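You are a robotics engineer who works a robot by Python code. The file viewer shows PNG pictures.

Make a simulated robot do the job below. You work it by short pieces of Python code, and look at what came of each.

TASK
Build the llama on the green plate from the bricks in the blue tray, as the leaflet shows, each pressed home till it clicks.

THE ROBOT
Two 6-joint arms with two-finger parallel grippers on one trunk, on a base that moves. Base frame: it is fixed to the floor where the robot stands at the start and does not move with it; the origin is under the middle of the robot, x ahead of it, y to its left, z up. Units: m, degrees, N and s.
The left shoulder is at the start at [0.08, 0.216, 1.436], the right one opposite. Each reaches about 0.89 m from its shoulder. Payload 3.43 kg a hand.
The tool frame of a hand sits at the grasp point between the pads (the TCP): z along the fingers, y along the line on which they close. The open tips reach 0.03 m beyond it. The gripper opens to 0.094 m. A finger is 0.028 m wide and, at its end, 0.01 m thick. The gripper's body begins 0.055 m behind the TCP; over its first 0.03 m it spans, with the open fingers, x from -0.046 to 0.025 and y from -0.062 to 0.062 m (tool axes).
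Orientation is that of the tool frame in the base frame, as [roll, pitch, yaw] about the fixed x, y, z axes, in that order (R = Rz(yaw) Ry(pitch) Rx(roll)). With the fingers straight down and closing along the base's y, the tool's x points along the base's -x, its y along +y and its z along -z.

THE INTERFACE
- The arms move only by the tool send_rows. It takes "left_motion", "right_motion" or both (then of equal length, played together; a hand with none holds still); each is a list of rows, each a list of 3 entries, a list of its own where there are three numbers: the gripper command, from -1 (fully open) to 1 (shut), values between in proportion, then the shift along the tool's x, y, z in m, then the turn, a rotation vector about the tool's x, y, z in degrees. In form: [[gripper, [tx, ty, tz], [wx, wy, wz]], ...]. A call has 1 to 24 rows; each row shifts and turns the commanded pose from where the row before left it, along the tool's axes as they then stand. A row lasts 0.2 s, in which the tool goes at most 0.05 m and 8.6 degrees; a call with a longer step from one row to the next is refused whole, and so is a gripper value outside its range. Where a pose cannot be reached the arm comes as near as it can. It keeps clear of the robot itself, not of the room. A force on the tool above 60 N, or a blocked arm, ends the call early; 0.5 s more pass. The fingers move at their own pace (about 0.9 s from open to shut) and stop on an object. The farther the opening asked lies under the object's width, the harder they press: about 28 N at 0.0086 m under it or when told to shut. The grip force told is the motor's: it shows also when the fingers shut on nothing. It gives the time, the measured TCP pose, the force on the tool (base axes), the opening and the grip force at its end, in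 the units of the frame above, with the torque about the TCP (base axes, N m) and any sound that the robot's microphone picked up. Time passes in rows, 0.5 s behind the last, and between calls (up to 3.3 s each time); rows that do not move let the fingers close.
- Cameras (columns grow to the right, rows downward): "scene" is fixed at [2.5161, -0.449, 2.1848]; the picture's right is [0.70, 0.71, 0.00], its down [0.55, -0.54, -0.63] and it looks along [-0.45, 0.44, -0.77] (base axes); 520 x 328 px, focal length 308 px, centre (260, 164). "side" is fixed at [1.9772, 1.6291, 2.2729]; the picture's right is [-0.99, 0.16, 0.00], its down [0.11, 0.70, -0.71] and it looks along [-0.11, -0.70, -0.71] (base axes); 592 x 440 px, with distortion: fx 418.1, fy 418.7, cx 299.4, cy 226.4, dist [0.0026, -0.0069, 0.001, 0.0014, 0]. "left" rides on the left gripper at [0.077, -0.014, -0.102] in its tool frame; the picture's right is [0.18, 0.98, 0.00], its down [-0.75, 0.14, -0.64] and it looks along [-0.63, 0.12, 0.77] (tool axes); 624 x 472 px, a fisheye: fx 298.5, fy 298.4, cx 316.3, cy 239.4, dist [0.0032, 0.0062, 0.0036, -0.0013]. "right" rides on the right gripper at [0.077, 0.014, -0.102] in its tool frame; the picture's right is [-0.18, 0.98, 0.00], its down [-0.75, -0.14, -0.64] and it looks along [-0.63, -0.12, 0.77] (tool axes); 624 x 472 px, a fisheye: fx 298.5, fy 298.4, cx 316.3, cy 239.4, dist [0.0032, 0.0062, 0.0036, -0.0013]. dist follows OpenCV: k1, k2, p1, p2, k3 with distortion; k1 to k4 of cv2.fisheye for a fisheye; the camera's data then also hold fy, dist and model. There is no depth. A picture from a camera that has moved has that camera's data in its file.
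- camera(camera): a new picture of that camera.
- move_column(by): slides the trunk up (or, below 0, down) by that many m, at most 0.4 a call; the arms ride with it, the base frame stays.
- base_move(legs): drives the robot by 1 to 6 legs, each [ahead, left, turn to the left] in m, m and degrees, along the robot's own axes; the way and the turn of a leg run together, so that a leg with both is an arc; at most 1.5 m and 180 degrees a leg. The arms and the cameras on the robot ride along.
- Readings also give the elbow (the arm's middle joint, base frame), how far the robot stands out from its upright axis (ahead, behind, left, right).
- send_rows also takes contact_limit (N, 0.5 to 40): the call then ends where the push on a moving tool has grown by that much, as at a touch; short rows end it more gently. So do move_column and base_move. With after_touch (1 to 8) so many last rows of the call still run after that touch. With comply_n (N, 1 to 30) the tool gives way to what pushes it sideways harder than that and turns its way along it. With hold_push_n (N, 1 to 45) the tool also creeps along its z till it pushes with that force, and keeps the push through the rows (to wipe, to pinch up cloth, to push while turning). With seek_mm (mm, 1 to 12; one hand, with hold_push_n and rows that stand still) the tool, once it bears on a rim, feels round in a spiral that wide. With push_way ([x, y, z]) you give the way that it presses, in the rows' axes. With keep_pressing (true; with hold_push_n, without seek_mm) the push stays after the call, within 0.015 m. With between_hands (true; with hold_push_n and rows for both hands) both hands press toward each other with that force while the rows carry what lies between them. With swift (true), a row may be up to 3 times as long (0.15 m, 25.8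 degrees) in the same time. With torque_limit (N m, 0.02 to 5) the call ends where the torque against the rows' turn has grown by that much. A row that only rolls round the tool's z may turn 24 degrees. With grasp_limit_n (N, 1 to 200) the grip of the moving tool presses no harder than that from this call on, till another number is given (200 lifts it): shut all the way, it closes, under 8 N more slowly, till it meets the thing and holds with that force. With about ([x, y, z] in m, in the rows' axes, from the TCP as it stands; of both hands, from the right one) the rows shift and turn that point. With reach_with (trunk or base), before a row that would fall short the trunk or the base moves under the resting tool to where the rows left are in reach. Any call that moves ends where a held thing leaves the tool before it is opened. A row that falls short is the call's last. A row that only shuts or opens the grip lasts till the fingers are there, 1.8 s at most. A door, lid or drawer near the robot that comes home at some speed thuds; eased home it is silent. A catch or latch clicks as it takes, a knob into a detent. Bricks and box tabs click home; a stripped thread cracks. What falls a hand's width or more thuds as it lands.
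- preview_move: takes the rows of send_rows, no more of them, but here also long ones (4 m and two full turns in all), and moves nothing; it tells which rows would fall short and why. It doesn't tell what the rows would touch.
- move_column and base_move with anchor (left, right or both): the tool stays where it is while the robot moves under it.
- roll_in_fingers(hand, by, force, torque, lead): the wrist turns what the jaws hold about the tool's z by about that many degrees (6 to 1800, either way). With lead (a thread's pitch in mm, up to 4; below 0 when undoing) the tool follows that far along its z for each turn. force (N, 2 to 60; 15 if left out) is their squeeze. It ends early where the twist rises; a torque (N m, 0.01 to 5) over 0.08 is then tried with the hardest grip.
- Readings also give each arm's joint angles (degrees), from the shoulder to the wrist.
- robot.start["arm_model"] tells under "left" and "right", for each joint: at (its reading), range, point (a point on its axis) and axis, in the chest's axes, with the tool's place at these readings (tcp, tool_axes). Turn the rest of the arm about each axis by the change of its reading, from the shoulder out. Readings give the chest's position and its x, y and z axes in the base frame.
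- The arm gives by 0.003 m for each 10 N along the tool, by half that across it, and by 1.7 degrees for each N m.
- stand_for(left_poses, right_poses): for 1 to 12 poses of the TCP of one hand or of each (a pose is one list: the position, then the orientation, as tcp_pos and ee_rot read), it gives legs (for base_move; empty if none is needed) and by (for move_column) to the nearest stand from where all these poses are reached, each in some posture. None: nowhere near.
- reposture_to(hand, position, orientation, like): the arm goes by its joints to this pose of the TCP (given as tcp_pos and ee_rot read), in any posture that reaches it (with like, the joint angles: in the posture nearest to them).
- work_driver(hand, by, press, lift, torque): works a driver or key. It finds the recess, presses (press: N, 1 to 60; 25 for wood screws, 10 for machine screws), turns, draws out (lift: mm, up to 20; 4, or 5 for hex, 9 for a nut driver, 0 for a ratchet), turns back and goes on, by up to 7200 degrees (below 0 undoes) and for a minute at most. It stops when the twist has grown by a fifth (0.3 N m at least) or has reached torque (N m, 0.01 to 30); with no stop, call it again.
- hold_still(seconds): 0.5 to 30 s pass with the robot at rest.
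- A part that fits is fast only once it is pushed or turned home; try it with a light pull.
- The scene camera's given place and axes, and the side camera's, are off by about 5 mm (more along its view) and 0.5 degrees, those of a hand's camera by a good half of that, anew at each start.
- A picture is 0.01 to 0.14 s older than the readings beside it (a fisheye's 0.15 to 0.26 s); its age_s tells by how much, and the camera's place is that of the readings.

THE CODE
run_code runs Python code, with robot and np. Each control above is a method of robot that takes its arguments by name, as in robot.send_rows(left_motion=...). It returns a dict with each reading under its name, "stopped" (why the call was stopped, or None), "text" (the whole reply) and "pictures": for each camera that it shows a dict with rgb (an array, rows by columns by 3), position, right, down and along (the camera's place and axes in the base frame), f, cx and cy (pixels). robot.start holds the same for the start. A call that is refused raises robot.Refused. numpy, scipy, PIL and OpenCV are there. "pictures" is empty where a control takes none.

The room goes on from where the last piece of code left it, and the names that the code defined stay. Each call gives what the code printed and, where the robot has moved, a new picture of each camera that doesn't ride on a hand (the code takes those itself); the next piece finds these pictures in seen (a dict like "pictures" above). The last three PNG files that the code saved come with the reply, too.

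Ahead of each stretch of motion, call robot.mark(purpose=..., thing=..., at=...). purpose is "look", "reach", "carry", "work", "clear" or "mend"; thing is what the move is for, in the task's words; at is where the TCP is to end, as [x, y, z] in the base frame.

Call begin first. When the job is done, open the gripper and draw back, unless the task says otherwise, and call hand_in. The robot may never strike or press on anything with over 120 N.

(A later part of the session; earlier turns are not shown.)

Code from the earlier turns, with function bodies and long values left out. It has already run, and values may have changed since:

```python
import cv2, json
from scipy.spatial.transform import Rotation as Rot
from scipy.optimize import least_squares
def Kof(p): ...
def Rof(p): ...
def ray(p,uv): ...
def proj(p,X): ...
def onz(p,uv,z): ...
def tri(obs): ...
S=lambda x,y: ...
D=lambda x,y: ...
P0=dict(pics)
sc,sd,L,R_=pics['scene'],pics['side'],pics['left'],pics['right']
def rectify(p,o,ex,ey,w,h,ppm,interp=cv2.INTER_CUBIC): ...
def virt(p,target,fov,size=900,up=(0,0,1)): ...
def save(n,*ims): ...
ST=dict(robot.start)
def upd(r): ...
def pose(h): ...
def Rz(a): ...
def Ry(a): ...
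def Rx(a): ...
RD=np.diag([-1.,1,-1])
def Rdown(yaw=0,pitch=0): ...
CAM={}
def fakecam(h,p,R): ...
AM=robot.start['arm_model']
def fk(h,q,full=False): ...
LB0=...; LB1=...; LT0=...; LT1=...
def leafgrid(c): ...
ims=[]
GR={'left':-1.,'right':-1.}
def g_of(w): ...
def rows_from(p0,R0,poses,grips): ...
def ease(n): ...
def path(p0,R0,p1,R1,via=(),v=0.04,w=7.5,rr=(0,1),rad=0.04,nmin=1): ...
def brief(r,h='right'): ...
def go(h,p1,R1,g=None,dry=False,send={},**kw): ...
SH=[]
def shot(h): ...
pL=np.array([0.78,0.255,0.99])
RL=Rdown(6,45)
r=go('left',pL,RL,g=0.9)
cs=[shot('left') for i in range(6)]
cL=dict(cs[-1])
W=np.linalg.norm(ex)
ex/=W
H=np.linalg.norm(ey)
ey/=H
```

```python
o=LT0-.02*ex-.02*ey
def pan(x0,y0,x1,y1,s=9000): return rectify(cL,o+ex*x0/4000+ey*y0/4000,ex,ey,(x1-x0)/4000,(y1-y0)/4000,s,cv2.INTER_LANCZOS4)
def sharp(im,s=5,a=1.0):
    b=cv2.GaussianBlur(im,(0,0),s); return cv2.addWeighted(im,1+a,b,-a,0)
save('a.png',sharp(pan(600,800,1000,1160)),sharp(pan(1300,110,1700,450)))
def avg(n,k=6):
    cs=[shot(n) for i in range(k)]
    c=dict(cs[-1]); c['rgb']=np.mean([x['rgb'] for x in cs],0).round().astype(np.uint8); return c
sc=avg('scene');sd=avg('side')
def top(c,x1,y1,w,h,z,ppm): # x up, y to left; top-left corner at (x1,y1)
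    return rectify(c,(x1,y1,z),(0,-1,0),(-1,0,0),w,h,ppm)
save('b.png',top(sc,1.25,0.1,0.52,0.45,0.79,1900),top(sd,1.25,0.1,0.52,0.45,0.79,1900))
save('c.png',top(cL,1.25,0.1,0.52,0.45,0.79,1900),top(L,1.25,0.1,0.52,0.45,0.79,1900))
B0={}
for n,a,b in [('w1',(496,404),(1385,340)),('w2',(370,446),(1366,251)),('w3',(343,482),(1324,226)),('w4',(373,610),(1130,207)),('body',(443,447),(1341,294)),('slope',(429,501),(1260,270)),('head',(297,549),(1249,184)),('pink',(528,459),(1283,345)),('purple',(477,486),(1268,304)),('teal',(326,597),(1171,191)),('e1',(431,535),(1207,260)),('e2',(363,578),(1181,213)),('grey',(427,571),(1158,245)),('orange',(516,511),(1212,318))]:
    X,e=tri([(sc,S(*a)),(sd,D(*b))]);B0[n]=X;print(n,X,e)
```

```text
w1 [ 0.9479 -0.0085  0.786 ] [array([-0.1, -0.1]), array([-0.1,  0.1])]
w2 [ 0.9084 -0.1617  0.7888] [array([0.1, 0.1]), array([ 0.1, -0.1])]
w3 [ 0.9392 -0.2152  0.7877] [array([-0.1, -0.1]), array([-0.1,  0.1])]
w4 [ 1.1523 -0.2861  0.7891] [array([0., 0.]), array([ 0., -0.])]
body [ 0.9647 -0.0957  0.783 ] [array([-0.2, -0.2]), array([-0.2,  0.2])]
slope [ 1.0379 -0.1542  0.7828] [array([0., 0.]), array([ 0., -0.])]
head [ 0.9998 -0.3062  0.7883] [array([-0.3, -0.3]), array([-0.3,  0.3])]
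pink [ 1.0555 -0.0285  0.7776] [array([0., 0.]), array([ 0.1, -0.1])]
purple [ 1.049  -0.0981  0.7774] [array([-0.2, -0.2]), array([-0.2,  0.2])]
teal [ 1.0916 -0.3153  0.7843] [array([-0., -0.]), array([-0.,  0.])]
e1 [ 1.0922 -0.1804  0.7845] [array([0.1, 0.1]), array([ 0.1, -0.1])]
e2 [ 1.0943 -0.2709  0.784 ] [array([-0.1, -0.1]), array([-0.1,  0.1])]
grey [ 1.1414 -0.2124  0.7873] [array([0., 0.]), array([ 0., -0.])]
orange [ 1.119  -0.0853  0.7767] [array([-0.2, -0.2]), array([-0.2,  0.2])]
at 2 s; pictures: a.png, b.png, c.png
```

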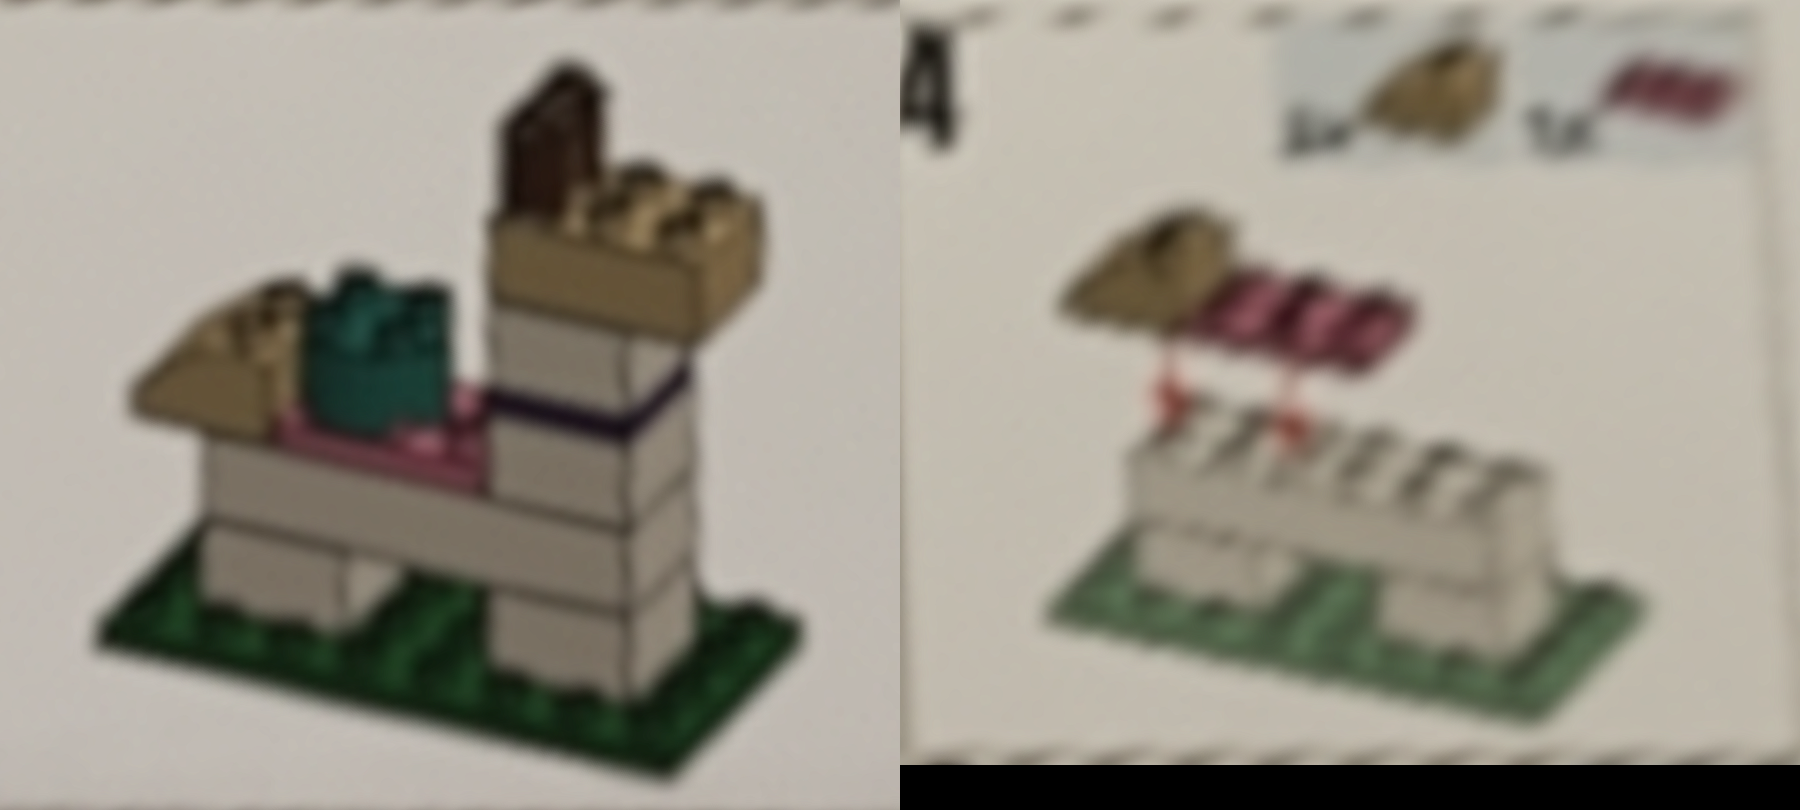

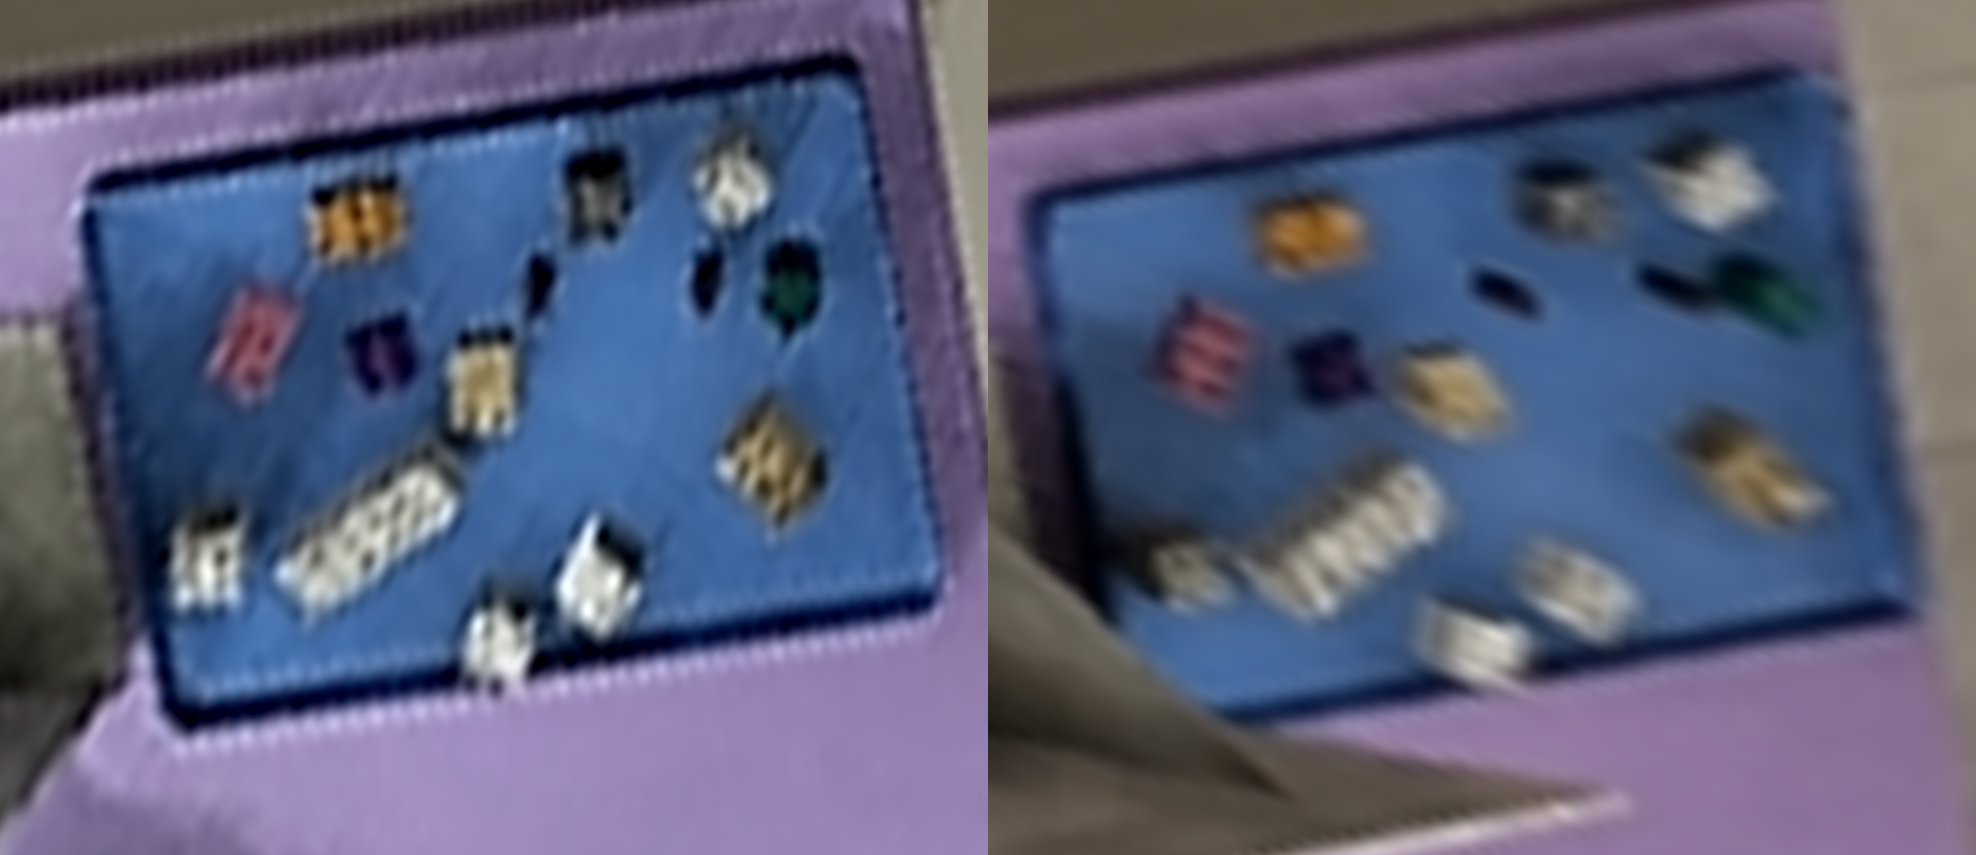

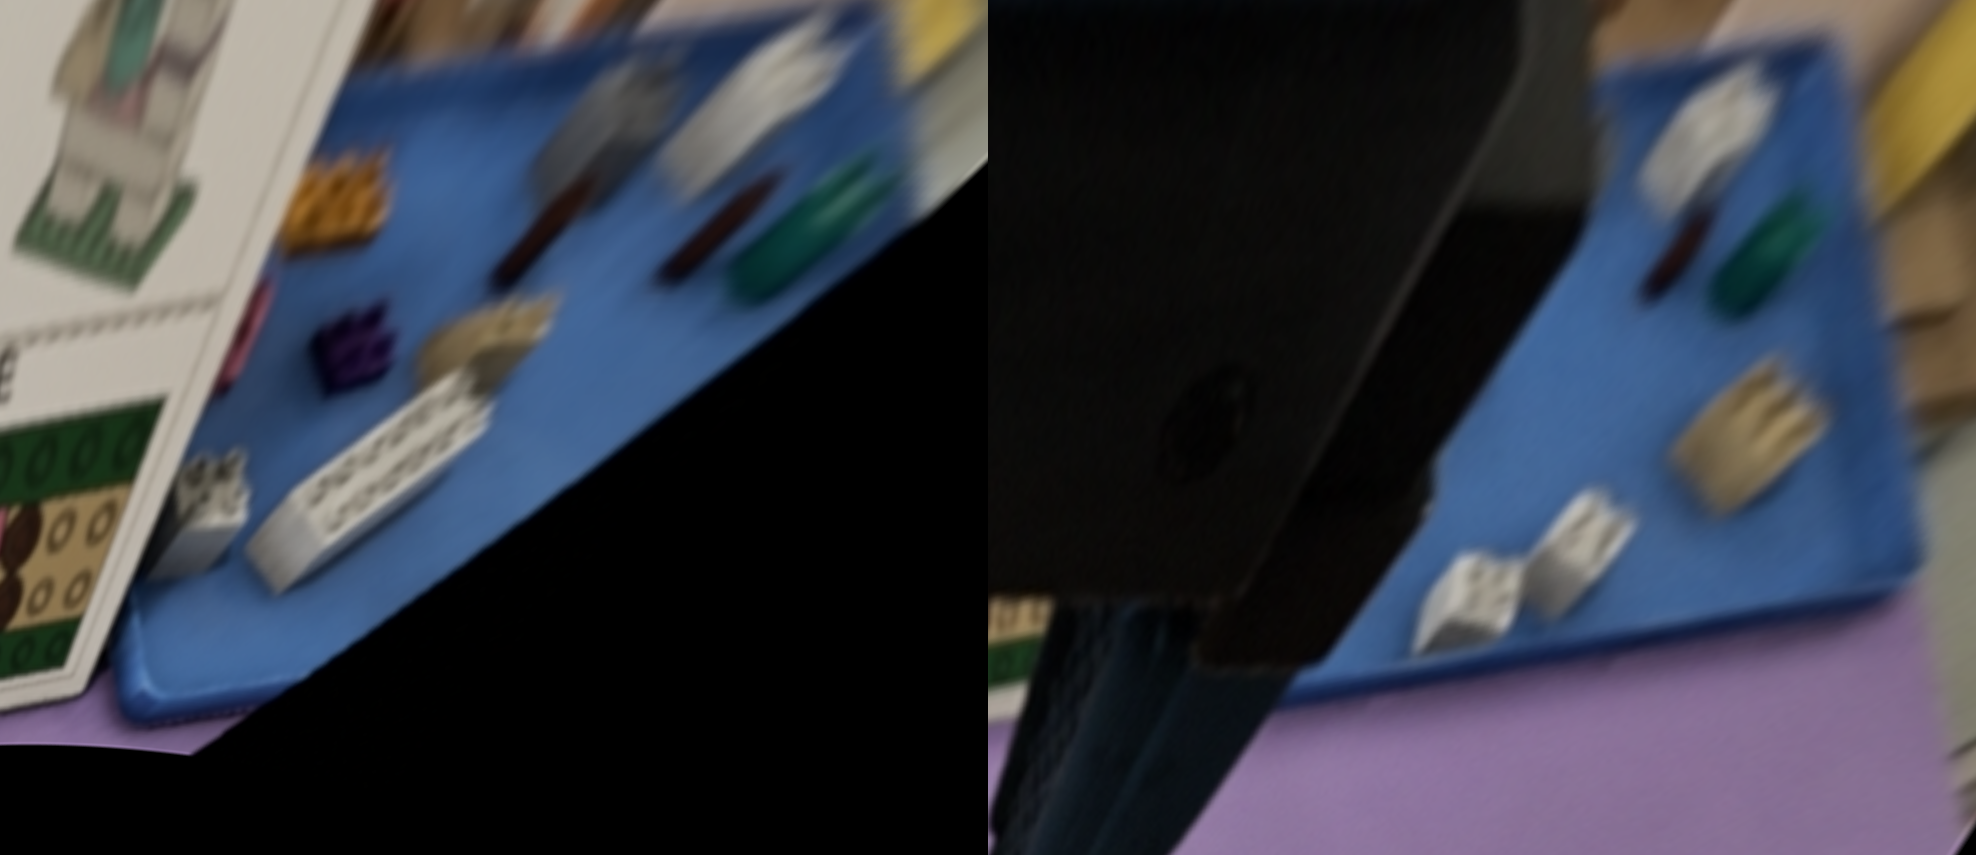

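```python
def circ(im,x1,y1,ppm,c,r): cv2.circle(im,(int((y1-c[1])*ppm),int((x1-c[0])*ppm)),int(r*ppm),(255,255,0),1)
ims=[]
for c in(sc,sd):
    im=top(c,1.0,0.9,2.0,1.8,0.25,450); circ(im,1.0,0.9,450,(0,0),0.33); ims.append(im)
save('a.png',*ims)
save('b.png',top(R_,1.0,0.9,2.0,1.8,0.0,450),top(L,1.0,0.9,2.0,1.8,0.0,450))
def ik(h,p,R,base,cz,q0=None):
    B=Rz(base[2]); pc=B.T@(np.array(p)-np.array([base[0],base[1],cz])); Rc=B.T@R
    m=AM[h]; idx=[0,1,3,4,5,6]
    q=np.array(m['at'] if q0 is None else q0,float)
    def f(x):
        qq=q.copy();qq[idx]=x;a,b=fk(h,qq)
        return np.r_[(a-pc)*1000,Rot.from_matrix(b.T@Rc).as_rotvec(degrees=True)*3]
    s=least_squares(f,q[idx]); q[idx]=s.x
    return q,np.sqrt(2*s.cost)
l1,l2,l3=0.3643,0.3197,0.205
def zrange(sh,p,lim=22,dmax=0.672):
    rr=np.hypot(p[0]-sh[0],p[1]-sh[1]); ok=[]
    for cz in np.arange(1.0,1.51,0.005):
        dz=cz-(p[2]+l3); d=np.hypot(rr,dz)
        if d>dmax: continue
        a=np.degrees(np.arccos((l2*l2+d*d-l1*l1)/(2*l2*d))-np.arctan2(dz,rr))
        if a<lim: ok.append(cz)
    return (round(min(ok),3),round(max(ok),3)) if ok else None
nn=np.array([0.9875,0.157]);tt=np.array([-0.157,0.9875])
for sn,st in[(0.46,-0.45),(0.46,-0.52),(0.48,-0.5),(0.48,-0.55),(0.5,-0.55)]:
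    sh=sn*nn+st*tt; print(sn,st,sh)
    print({k:zrange(sh,(v[0],v[1],0.805)) for k,v in B0.items() if k in('w1','w2','w4','pink','purple','e1','e2','head')})
    print([(z,zrange(sh,(0.696,0,z))) for z in(0.81,0.86,0.89)],[(z,zrange(sh,(0.70,-0.03,z))) for z in(0.91,0.94)],zrange(sh,(0.908,-0.16,0.86)))
```

```text
0.46 -0.45 [ 0.5249 -0.3722]
{'w1': (np.float64(1.145), np.float64(1.38)), 'w2': (np.float64(1.23), np.float64(1.505)), 'w4': (np.float64(1.03), np.float64(1.23)), 'head': (np.float64(1.21), np.float64(1.48)), 'pink': (np.float64(1.035), np.float64(1.235)), 'purple': (np.float64(1.105), np.float64(1.325)), 'e1': (np.float64(1.095), np.float64(1.31)), 'e2': (np.float64(1.125), np.float64(1.35))}
[(0.81, (np.float64(1.245), np.float64(1.505))), (0.86, (np.float64(1.295), np.float64(1.505))), (0.89, (np.float64(1.325), np.float64(1.505)))] [(0.91, (np.float64(1.35), np.float64(1.505))), (0.94, (np.float64(1.38), np.float64(1.505)))] (np.float64(1.285), np.float64(1.505))
0.46 -0.52 [ 0.5359 -0.4413]
{'w1': (np.float64(1.1), np.float64(1.315)), 'w2': (np.float64(1.215), np.float64(1.49)), 'w4': (np.float64(1.025), np.float64(1.225)), 'head': (np.float64(1.205), np.float64(1.475)), 'pink': (np.float64(1.0), np.float64(1.115)), 'purple': (np.float64(1.065), np.float64(1.275)), 'e1': (np.float64(1.07), np.float64(1.28)), 'e2': (np.float64(1.115), np.float64(1.34))}
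[(0.81, (np.float64(1.22), np.float64(1.495))), (0.86, (np.float64(1.27), np.float64(1.505))), (0.89, (np.float64(1.3), np.float64(1.505)))] [(0.91, (np.float64(1.33), np.float64(1.505))), (0.94, (np.float64(1.36), np.float64(1.505)))] (np.float64(1.27), np.float64(1.505))
0.48 -0.5 [ 0.5525 -0.4184]
{'w1': (np.float64(1.135), np.float64(1.365)), 'w2': (np.float64(1.23), np.float64(1.505)), 'w4': (np.float64(1.07), np.float64(1.28)), 'head': (np.float64(1.22), np.float64(1.495)), 'pink': (np.float64(1.025), np.float64(1.225)), 'purple': (np.float64(1.105), np.float64(1.33)), 'e1': (np.float64(1.11), np.float64(1.33)), 'e2': (np.float64(1.145), np.float64(1.375))}
[(0.81, (np.float64(1.23), np.float64(1.505))), (0.86, (np.float64(1.28), np.float64(1.505))), (0.89, (np.float64(1.31), np.float64(1.505)))] [(0.91, (np.float64(1.34), np.float64(1.505))), (0.94, (np.float64(1.37), np.float64(1.505)))] (np.float64(1.285), np.float64(1.505))
0.48 -0.55 [ 0.5604 -0.4678]
{'w1': (np.float64(1.095), np.float64(1.31)), 'w2': (np.float64(1.215), np.float64(1.495)), 'w4': (np.float64(1.06), np.float64(1.27)), 'head': (np.float64(1.215), np.float64(1.49)), 'pink': (np.float64(1.0), np.float64(1.125)), 'purple': (np.float64(1.075), np.float64(1.285)), 'e1': (np.float64(1.085), np.float64(1.3)), 'e2': (np.float64(1.135), np.float64(1.365))}
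[(0.81, (np.float64(1.21), np.float64(1.475))), (0.86, (np.float64(1.26), np.float64(1.505))), (0.89, (np.float64(1.29), np.float64(1.505)))] [(0.91, (np.float64(1.325), np.float64(1.505))), (0.94, (np.float64(1.355), np.float64(1.505)))] (np.float64(1.27), np.float64(1.505))
0.5 -0.55 [ 0.5801 -0.4646]
{'w1': (np.float64(1.115), np.float64(1.335)), 'w2': (np.float64(1.225), np.float64(1.505)), 'w4': (np.float64(1.095), np.float64(1.31)), 'head': (np.float64(1.225), np.float64(1.505)), 'pink': (np.float64(1.0), np.float64(1.195)), 'purple': (np.float64(1.1), np.float64(1.32)), 'e1': (np.float64(1.115), np.float64(1.335)), 'e2': (np.float64(1.155), np.float64(1.395))}
[(0.81, (np.float64(1.215), np.float64(1.485))), (0.86, (np.float64(1.265), np.float64(1.505))), (0.89, (np.float64(1.295), np.float64(1.505)))] [(0.91, (np.float64(1.33), np.float64(1.505))), (0.94, (np.float64(1.36), np.float64(1.505)))] (np.float64(1.28), np.float64(1.505))
at 2 s; pictures: a.png, b.png
```

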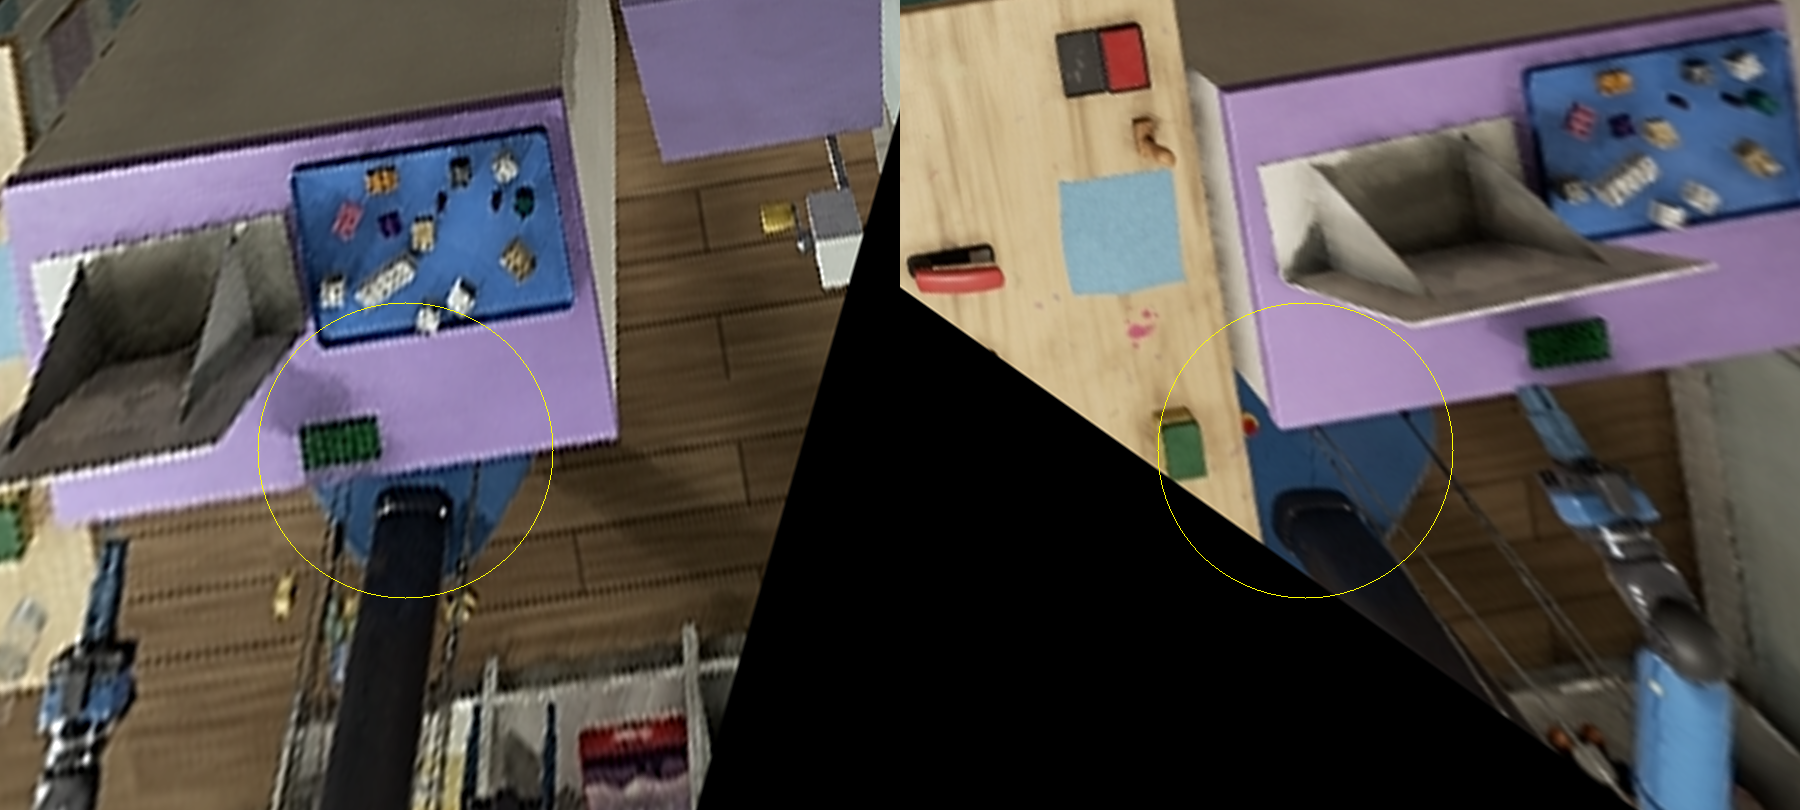

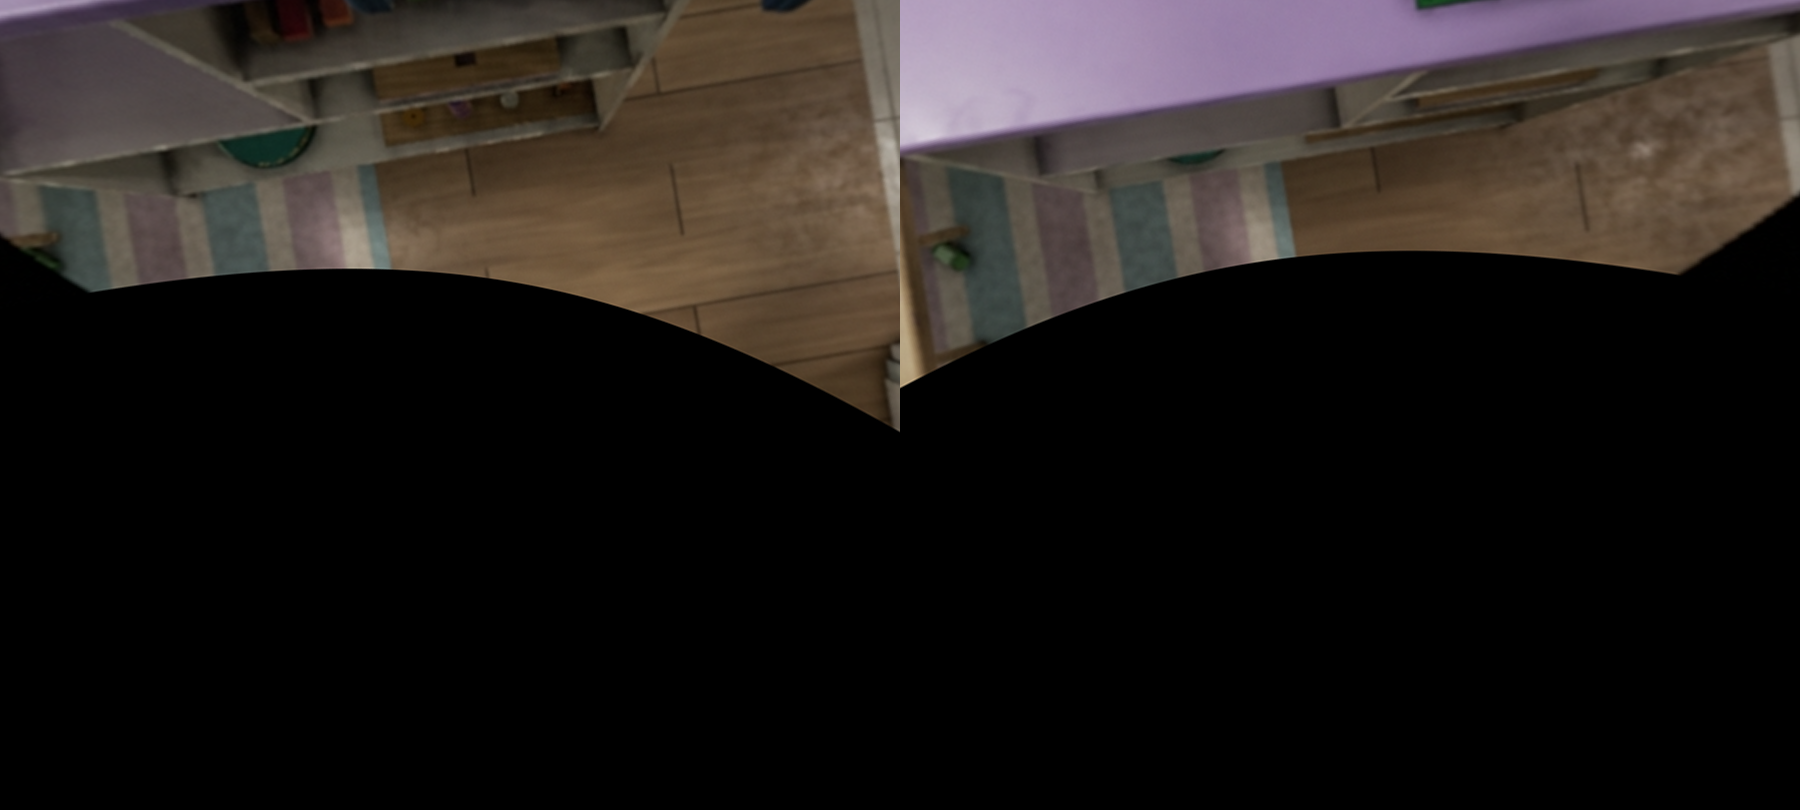

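```python
a=virt(sc,(0,0,0.25),16);b=virt(sd,(0,0,0.25),16)
def vproj(p,target,fov,X,size=900,up=(0,0,1)):
    a=np.array(target,float)-p['position'];a/=np.linalg.norm(a)
    r=np.cross(a,up);r/=np.linalg.norm(r);d=np.cross(a,r);t=np.tan(np.radians(fov/2))
    Y=np.array(X)-p['position']; return np.stack([(Y@r/(Y@a)+t),(Y@d/(Y@a)+t)],-1)*size/(2*t)
th=np.linspace(0,2*np.pi,80)
for im,c in((a,sc),(b,sd)):
    for z,col in((0.0,(255,0,0)),(0.27,(255,255,0))):
        cv2.polylines(im,[vproj(c,(0,0,0.25),16,np.stack([.3*np.cos(th),.3*np.sin(th),th*0+z],1)).astype(np.int32)],False,col,1)
save('a.png',a,b)
r=robot.stand_for(right_poses=[[1.152,-0.286,0.805,180,0,180],[1.055,-0.03,0.80,180,0,180],[0.696,0,0.82,180,0,-90]])
print(r['text'])
```

```text
legs: [[0.375, -0.375, 0.0], [0.0, 0.0, 90.0]]
by: -0.1
at 2 s; pictures: scene, side, a.png
```

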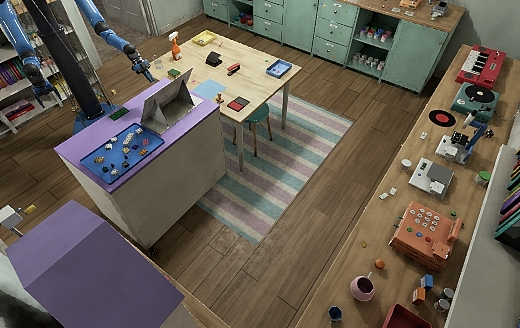

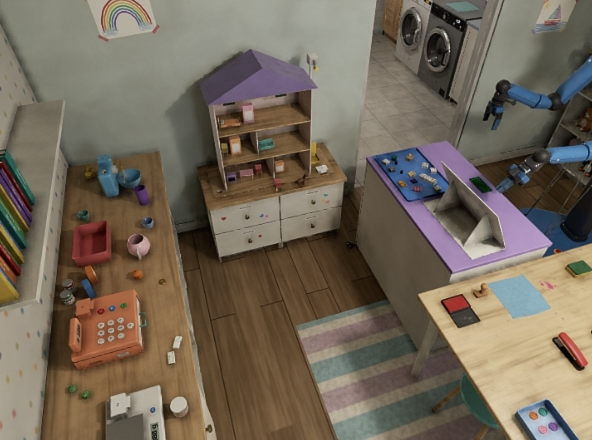

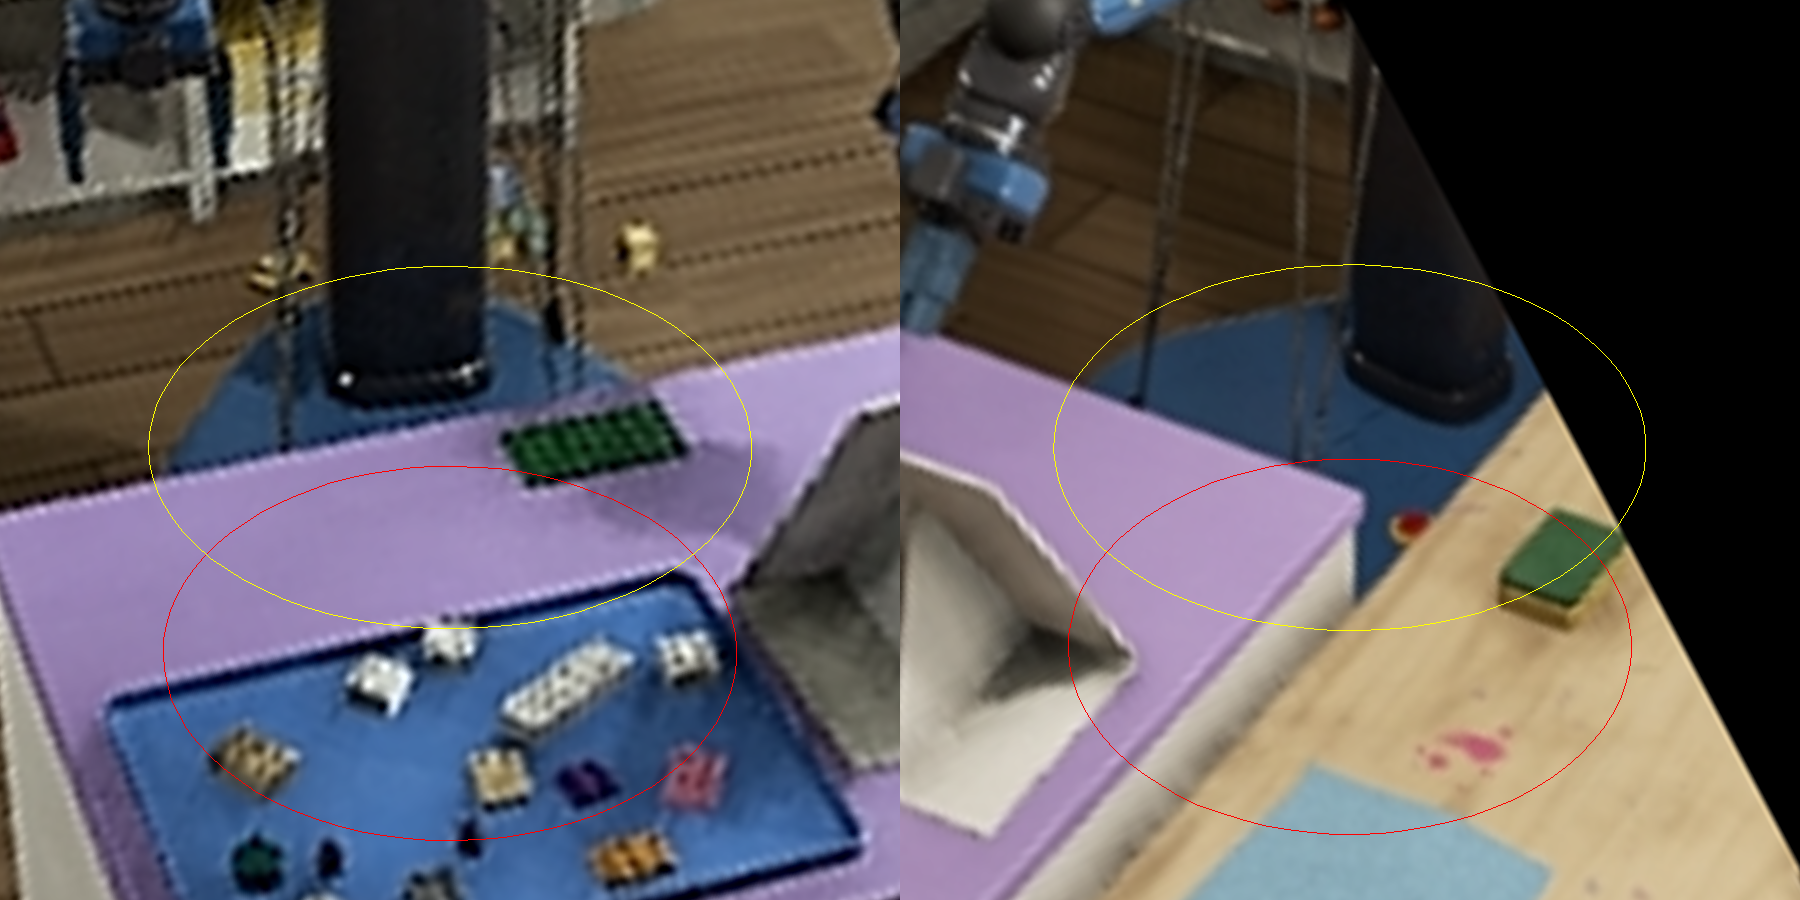

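```python
print('plate by hand cams')
for a,b in[((112,140),(510,175)),((191,131),(579,157)),((197,175),(576,192)),((123,179),(508,212))]: print(tri([(L,a),(R_,b)]))
for z in(0.76,0.77):
    X=np.vstack([onz(R_,[(238,219),(400,170),(600,121)],z),onz(L,[(5,141),(300,97),(500,118)],z)]); print(X, X[:,:2]@nn)
X=onz(R_,[(289,101),(518,46)],0.08);print(X,X[:,:2]@nn)
print('sponge',onz(L,[(555,88)],0.77),'wood',onz(L,[(490,100),(503,5)],0.75))
print('glass,bottle,corner',onz(sc,[S(595,90),S(685,45),S(492,95)],0.75))
tgt=0.267*nn-0.4215*tt; print(tgt)
def twist(d,th):
    h=np.radians(th)/2; return (Rz(-th/2)[:2,:2]@d)*(h/np.sin(h))
v=twist(tgt/2,32);print(v)
pos=np.zeros(2);hd=0
for leg in(twist(tgt/2,32),twist(Rz(-32)[:2,:2]@tgt/2,32)):
    for i in range(40):
        pos=pos+Rz(hd+.4)[:2,:2]@leg/40;hd+=.8
        if i%10==9: print(round(hd),pos,'L',pos+Rz(hd)[:2,:2]@[0.80,0.26],'R',pos+Rz(hd)[:2,:2]@[0.556,-0.303])
```

```text
plate by hand cams
(array([ 0.6757, -0.0621,  0.7877]), [array([ 0.6, -2.6]), array([0.1, 2.8])])
(array([0.6543, 0.0636, 0.7894]), [array([ 0.7, -2.9]), array([-0.1,  2.6])])
(array([0.7125, 0.0736, 0.7957]), [array([ 0.8, -3.3]), array([0., 3.])])
(array([ 0.7378, -0.0523,  0.7885]), [array([ 0.6, -2.5]), array([0.1, 2.6])])
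[[ 0.6989 -0.4413  0.76  ]
 [ 0.6623 -0.2124  0.76  ]
 [ 0.6046  0.1278  0.76  ]
 [ 0.6984 -0.3691  0.76  ]
 [ 0.6058  0.1919  0.76  ]
 [ 0.5597  0.467   0.76  ]] [0.6208 0.6206 0.6171 0.6318 0.6283 0.6261]
[[ 0.6923 -0.4367  0.77  ]
 [ 0.6568 -0.2146  0.77  ]
 [ 0.6008  0.1155  0.77  ]
 [ 0.6937 -0.3539  0.77  ]
 [ 0.6035  0.192   0.77  ]
 [ 0.5587  0.4597  0.77  ]] [0.6151 0.6149 0.6115 0.6294 0.6261 0.6239]
[[ 0.6991 -0.4216  0.08  ]
 [ 0.5616  0.4306  0.08  ]] [0.6242 0.6222]
sponge [[0.4808 0.533  0.77  ]] wood [[0.5418 0.4461 0.75  ]
 [0.4079 0.4172 0.75  ]]
glass,bottle,corner [[0.3778 0.4953 0.75  ]
 [0.3706 0.6754 0.75  ]
 [0.2733 0.3686 0.75  ]]
[ 0.3298 -0.3743]
[ 0.1083 -0.2283]
8 [ 0.031 -0.055] L [0.787  0.3138] R [ 0.6237 -0.2777]
16 [ 0.0693 -0.1052] L [0.7667 0.3653] R [ 0.6873 -0.2432]
24 [ 0.1142 -0.1495] L [0.7393 0.4134] R [ 0.7454 -0.2002]
32 [ 0.1649 -0.1872] L [0.7056 0.4573] R [ 0.797  -0.1495]
40 [ 0.1959 -0.2422] L [0.6416 0.4712] R [ 0.8166 -0.1169]
48 [ 0.2342 -0.2923] L [0.5763 0.4762] R [ 0.8314 -0.0819]
56 [ 0.2792 -0.3367] L [0.511 0.472] R [ 0.8413 -0.0452]
64 [ 0.3298 -0.3743] L [0.4469 0.4587] R [ 0.8459 -0.0074]
at 2 s; pictures: none, as the robot has not moved
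```

```python
robot.mark(purpose='reach',thing='bricks in the blue tray',at=[0.846,-0.007,0.995])
r=upd(robot.base_move(legs=[[float(v[0]),float(v[1]),32.0]])); print(r['stopped'],r['robot x, y, heading'],r['chest position'],r['stands out'],r['t'])
a1=avg('right',4)
b=np.array(r['robot x, y, heading'])
if r['stopped'] is None and np.linalg.norm(b[:2]-tgt/2)<0.03:
    d=Rz(-b[2])[:2,:2]@(tgt-b[:2]); v2=twist(d,64-b[2])
    r=upd(robot.base_move(legs=[[float(v2[0]),float(v2[1]),float(64-b[2])]])); print(r['text'])
a2=avg('right',4)
save('a.png',a1['rgb'],a2['rgb'])
```

```text
None [0.1692, -0.1887, 33.0] [0.1727, -0.191, 1.4355] [0.811, 0.405, 0.342, 0.37] 4.7
t: 7.3
left_tcp_pos: [0.4406, 0.4409, 0.9892]
left_ee_rot: [-180.0, 45.1, -110.2]
left_wrist_force: [0.1, 0.1, -0.1]
left_wrist_torque: [-0.01, 0.0, 0.01]
left_width: 0.0054
left_grasp_force: 0.0
left_joint angles: [2.6, 34.6, 0.0, 57.9, -3.3, -47.4, 4.6]
left_elbow: [0.2599, 0.0151, 1.1576]
right_tcp_pos: [0.8431, -0.0047, 0.9925]
right_ee_rot: [-179.9, 0.0, -116.2]
right_wrist_force: [0.4, 0.4, 0.4]
right_wrist_torque: [-0.01, 0.02, 0.03]
right_width: 0.094
right_grasp_force: 0.1
right_joint angles: [10.4, 23.0, 0.0, 88.8, 0.0, -111.8, -10.4]
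right_elbow: [0.6586, -0.2541, 1.1164]
trunk travel left (down, up): [-0.767, 0.073]
robot x, y, heading: [0.3209, -0.3695, 63.8]
stands out: [0.811, 0.388, 0.371, 0.365]
chest position: [0.326, -0.3703, 1.4357]
chest axes: [[0.4416, 0.8972, -0.0003], [-0.8972, 0.4416, 0.0006], [0.0006, 0.0001, 1.0]]
at 7 s; pictures: scene, side, a.png
```

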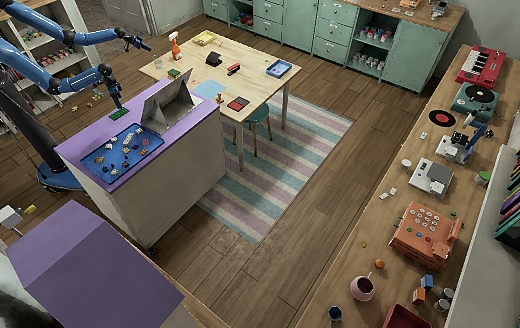

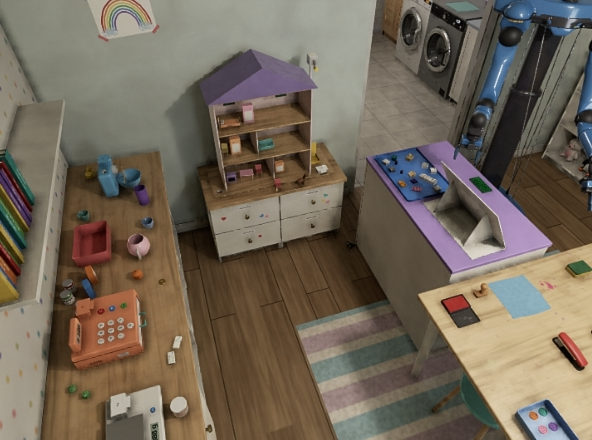

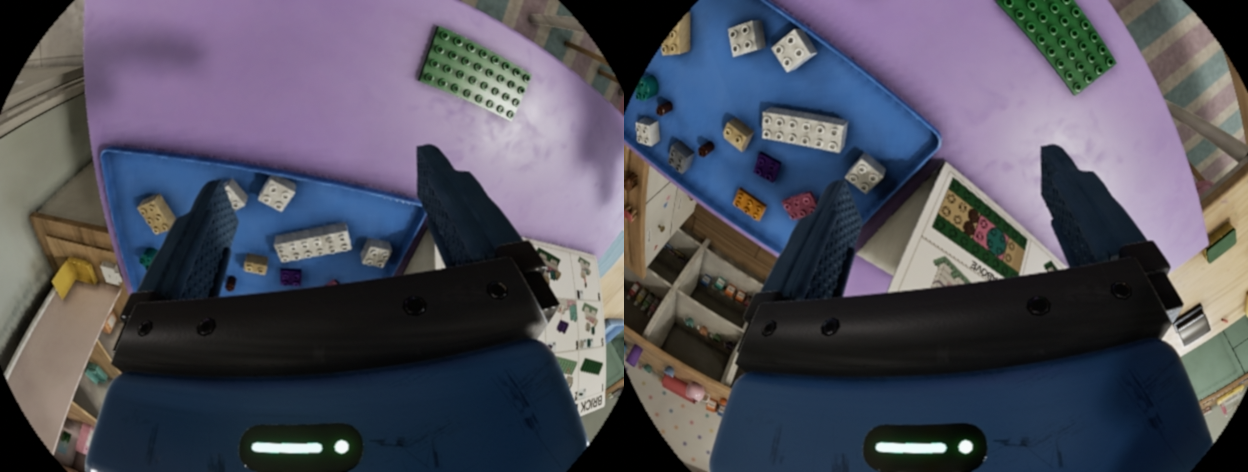

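```python
save('a.png',top(a1,1.22,0.08,0.48,0.38,0.79,2000),top(a2,1.22,0.08,0.48,0.38,0.79,2000))
save('b.png',*[top(c,0.77,0.09,0.18,0.15,0.775,3600) for c in(a1,a2,R_)])
def crop(c,x0,y0,x1,y1,s=6):
    im=c['rgb'] if isinstance(c,dict) else c
    return cv2.resize(im[y0:y1,x0:x1],None,fx=s,fy=s,interpolation=cv2.INTER_CUBIC)
save('c.png',crop(a1,400,10,550,140),crop(a2,100,10,270,200,5))
```

```text
at 7 s; pictures: a.png, b.png, c.png
```

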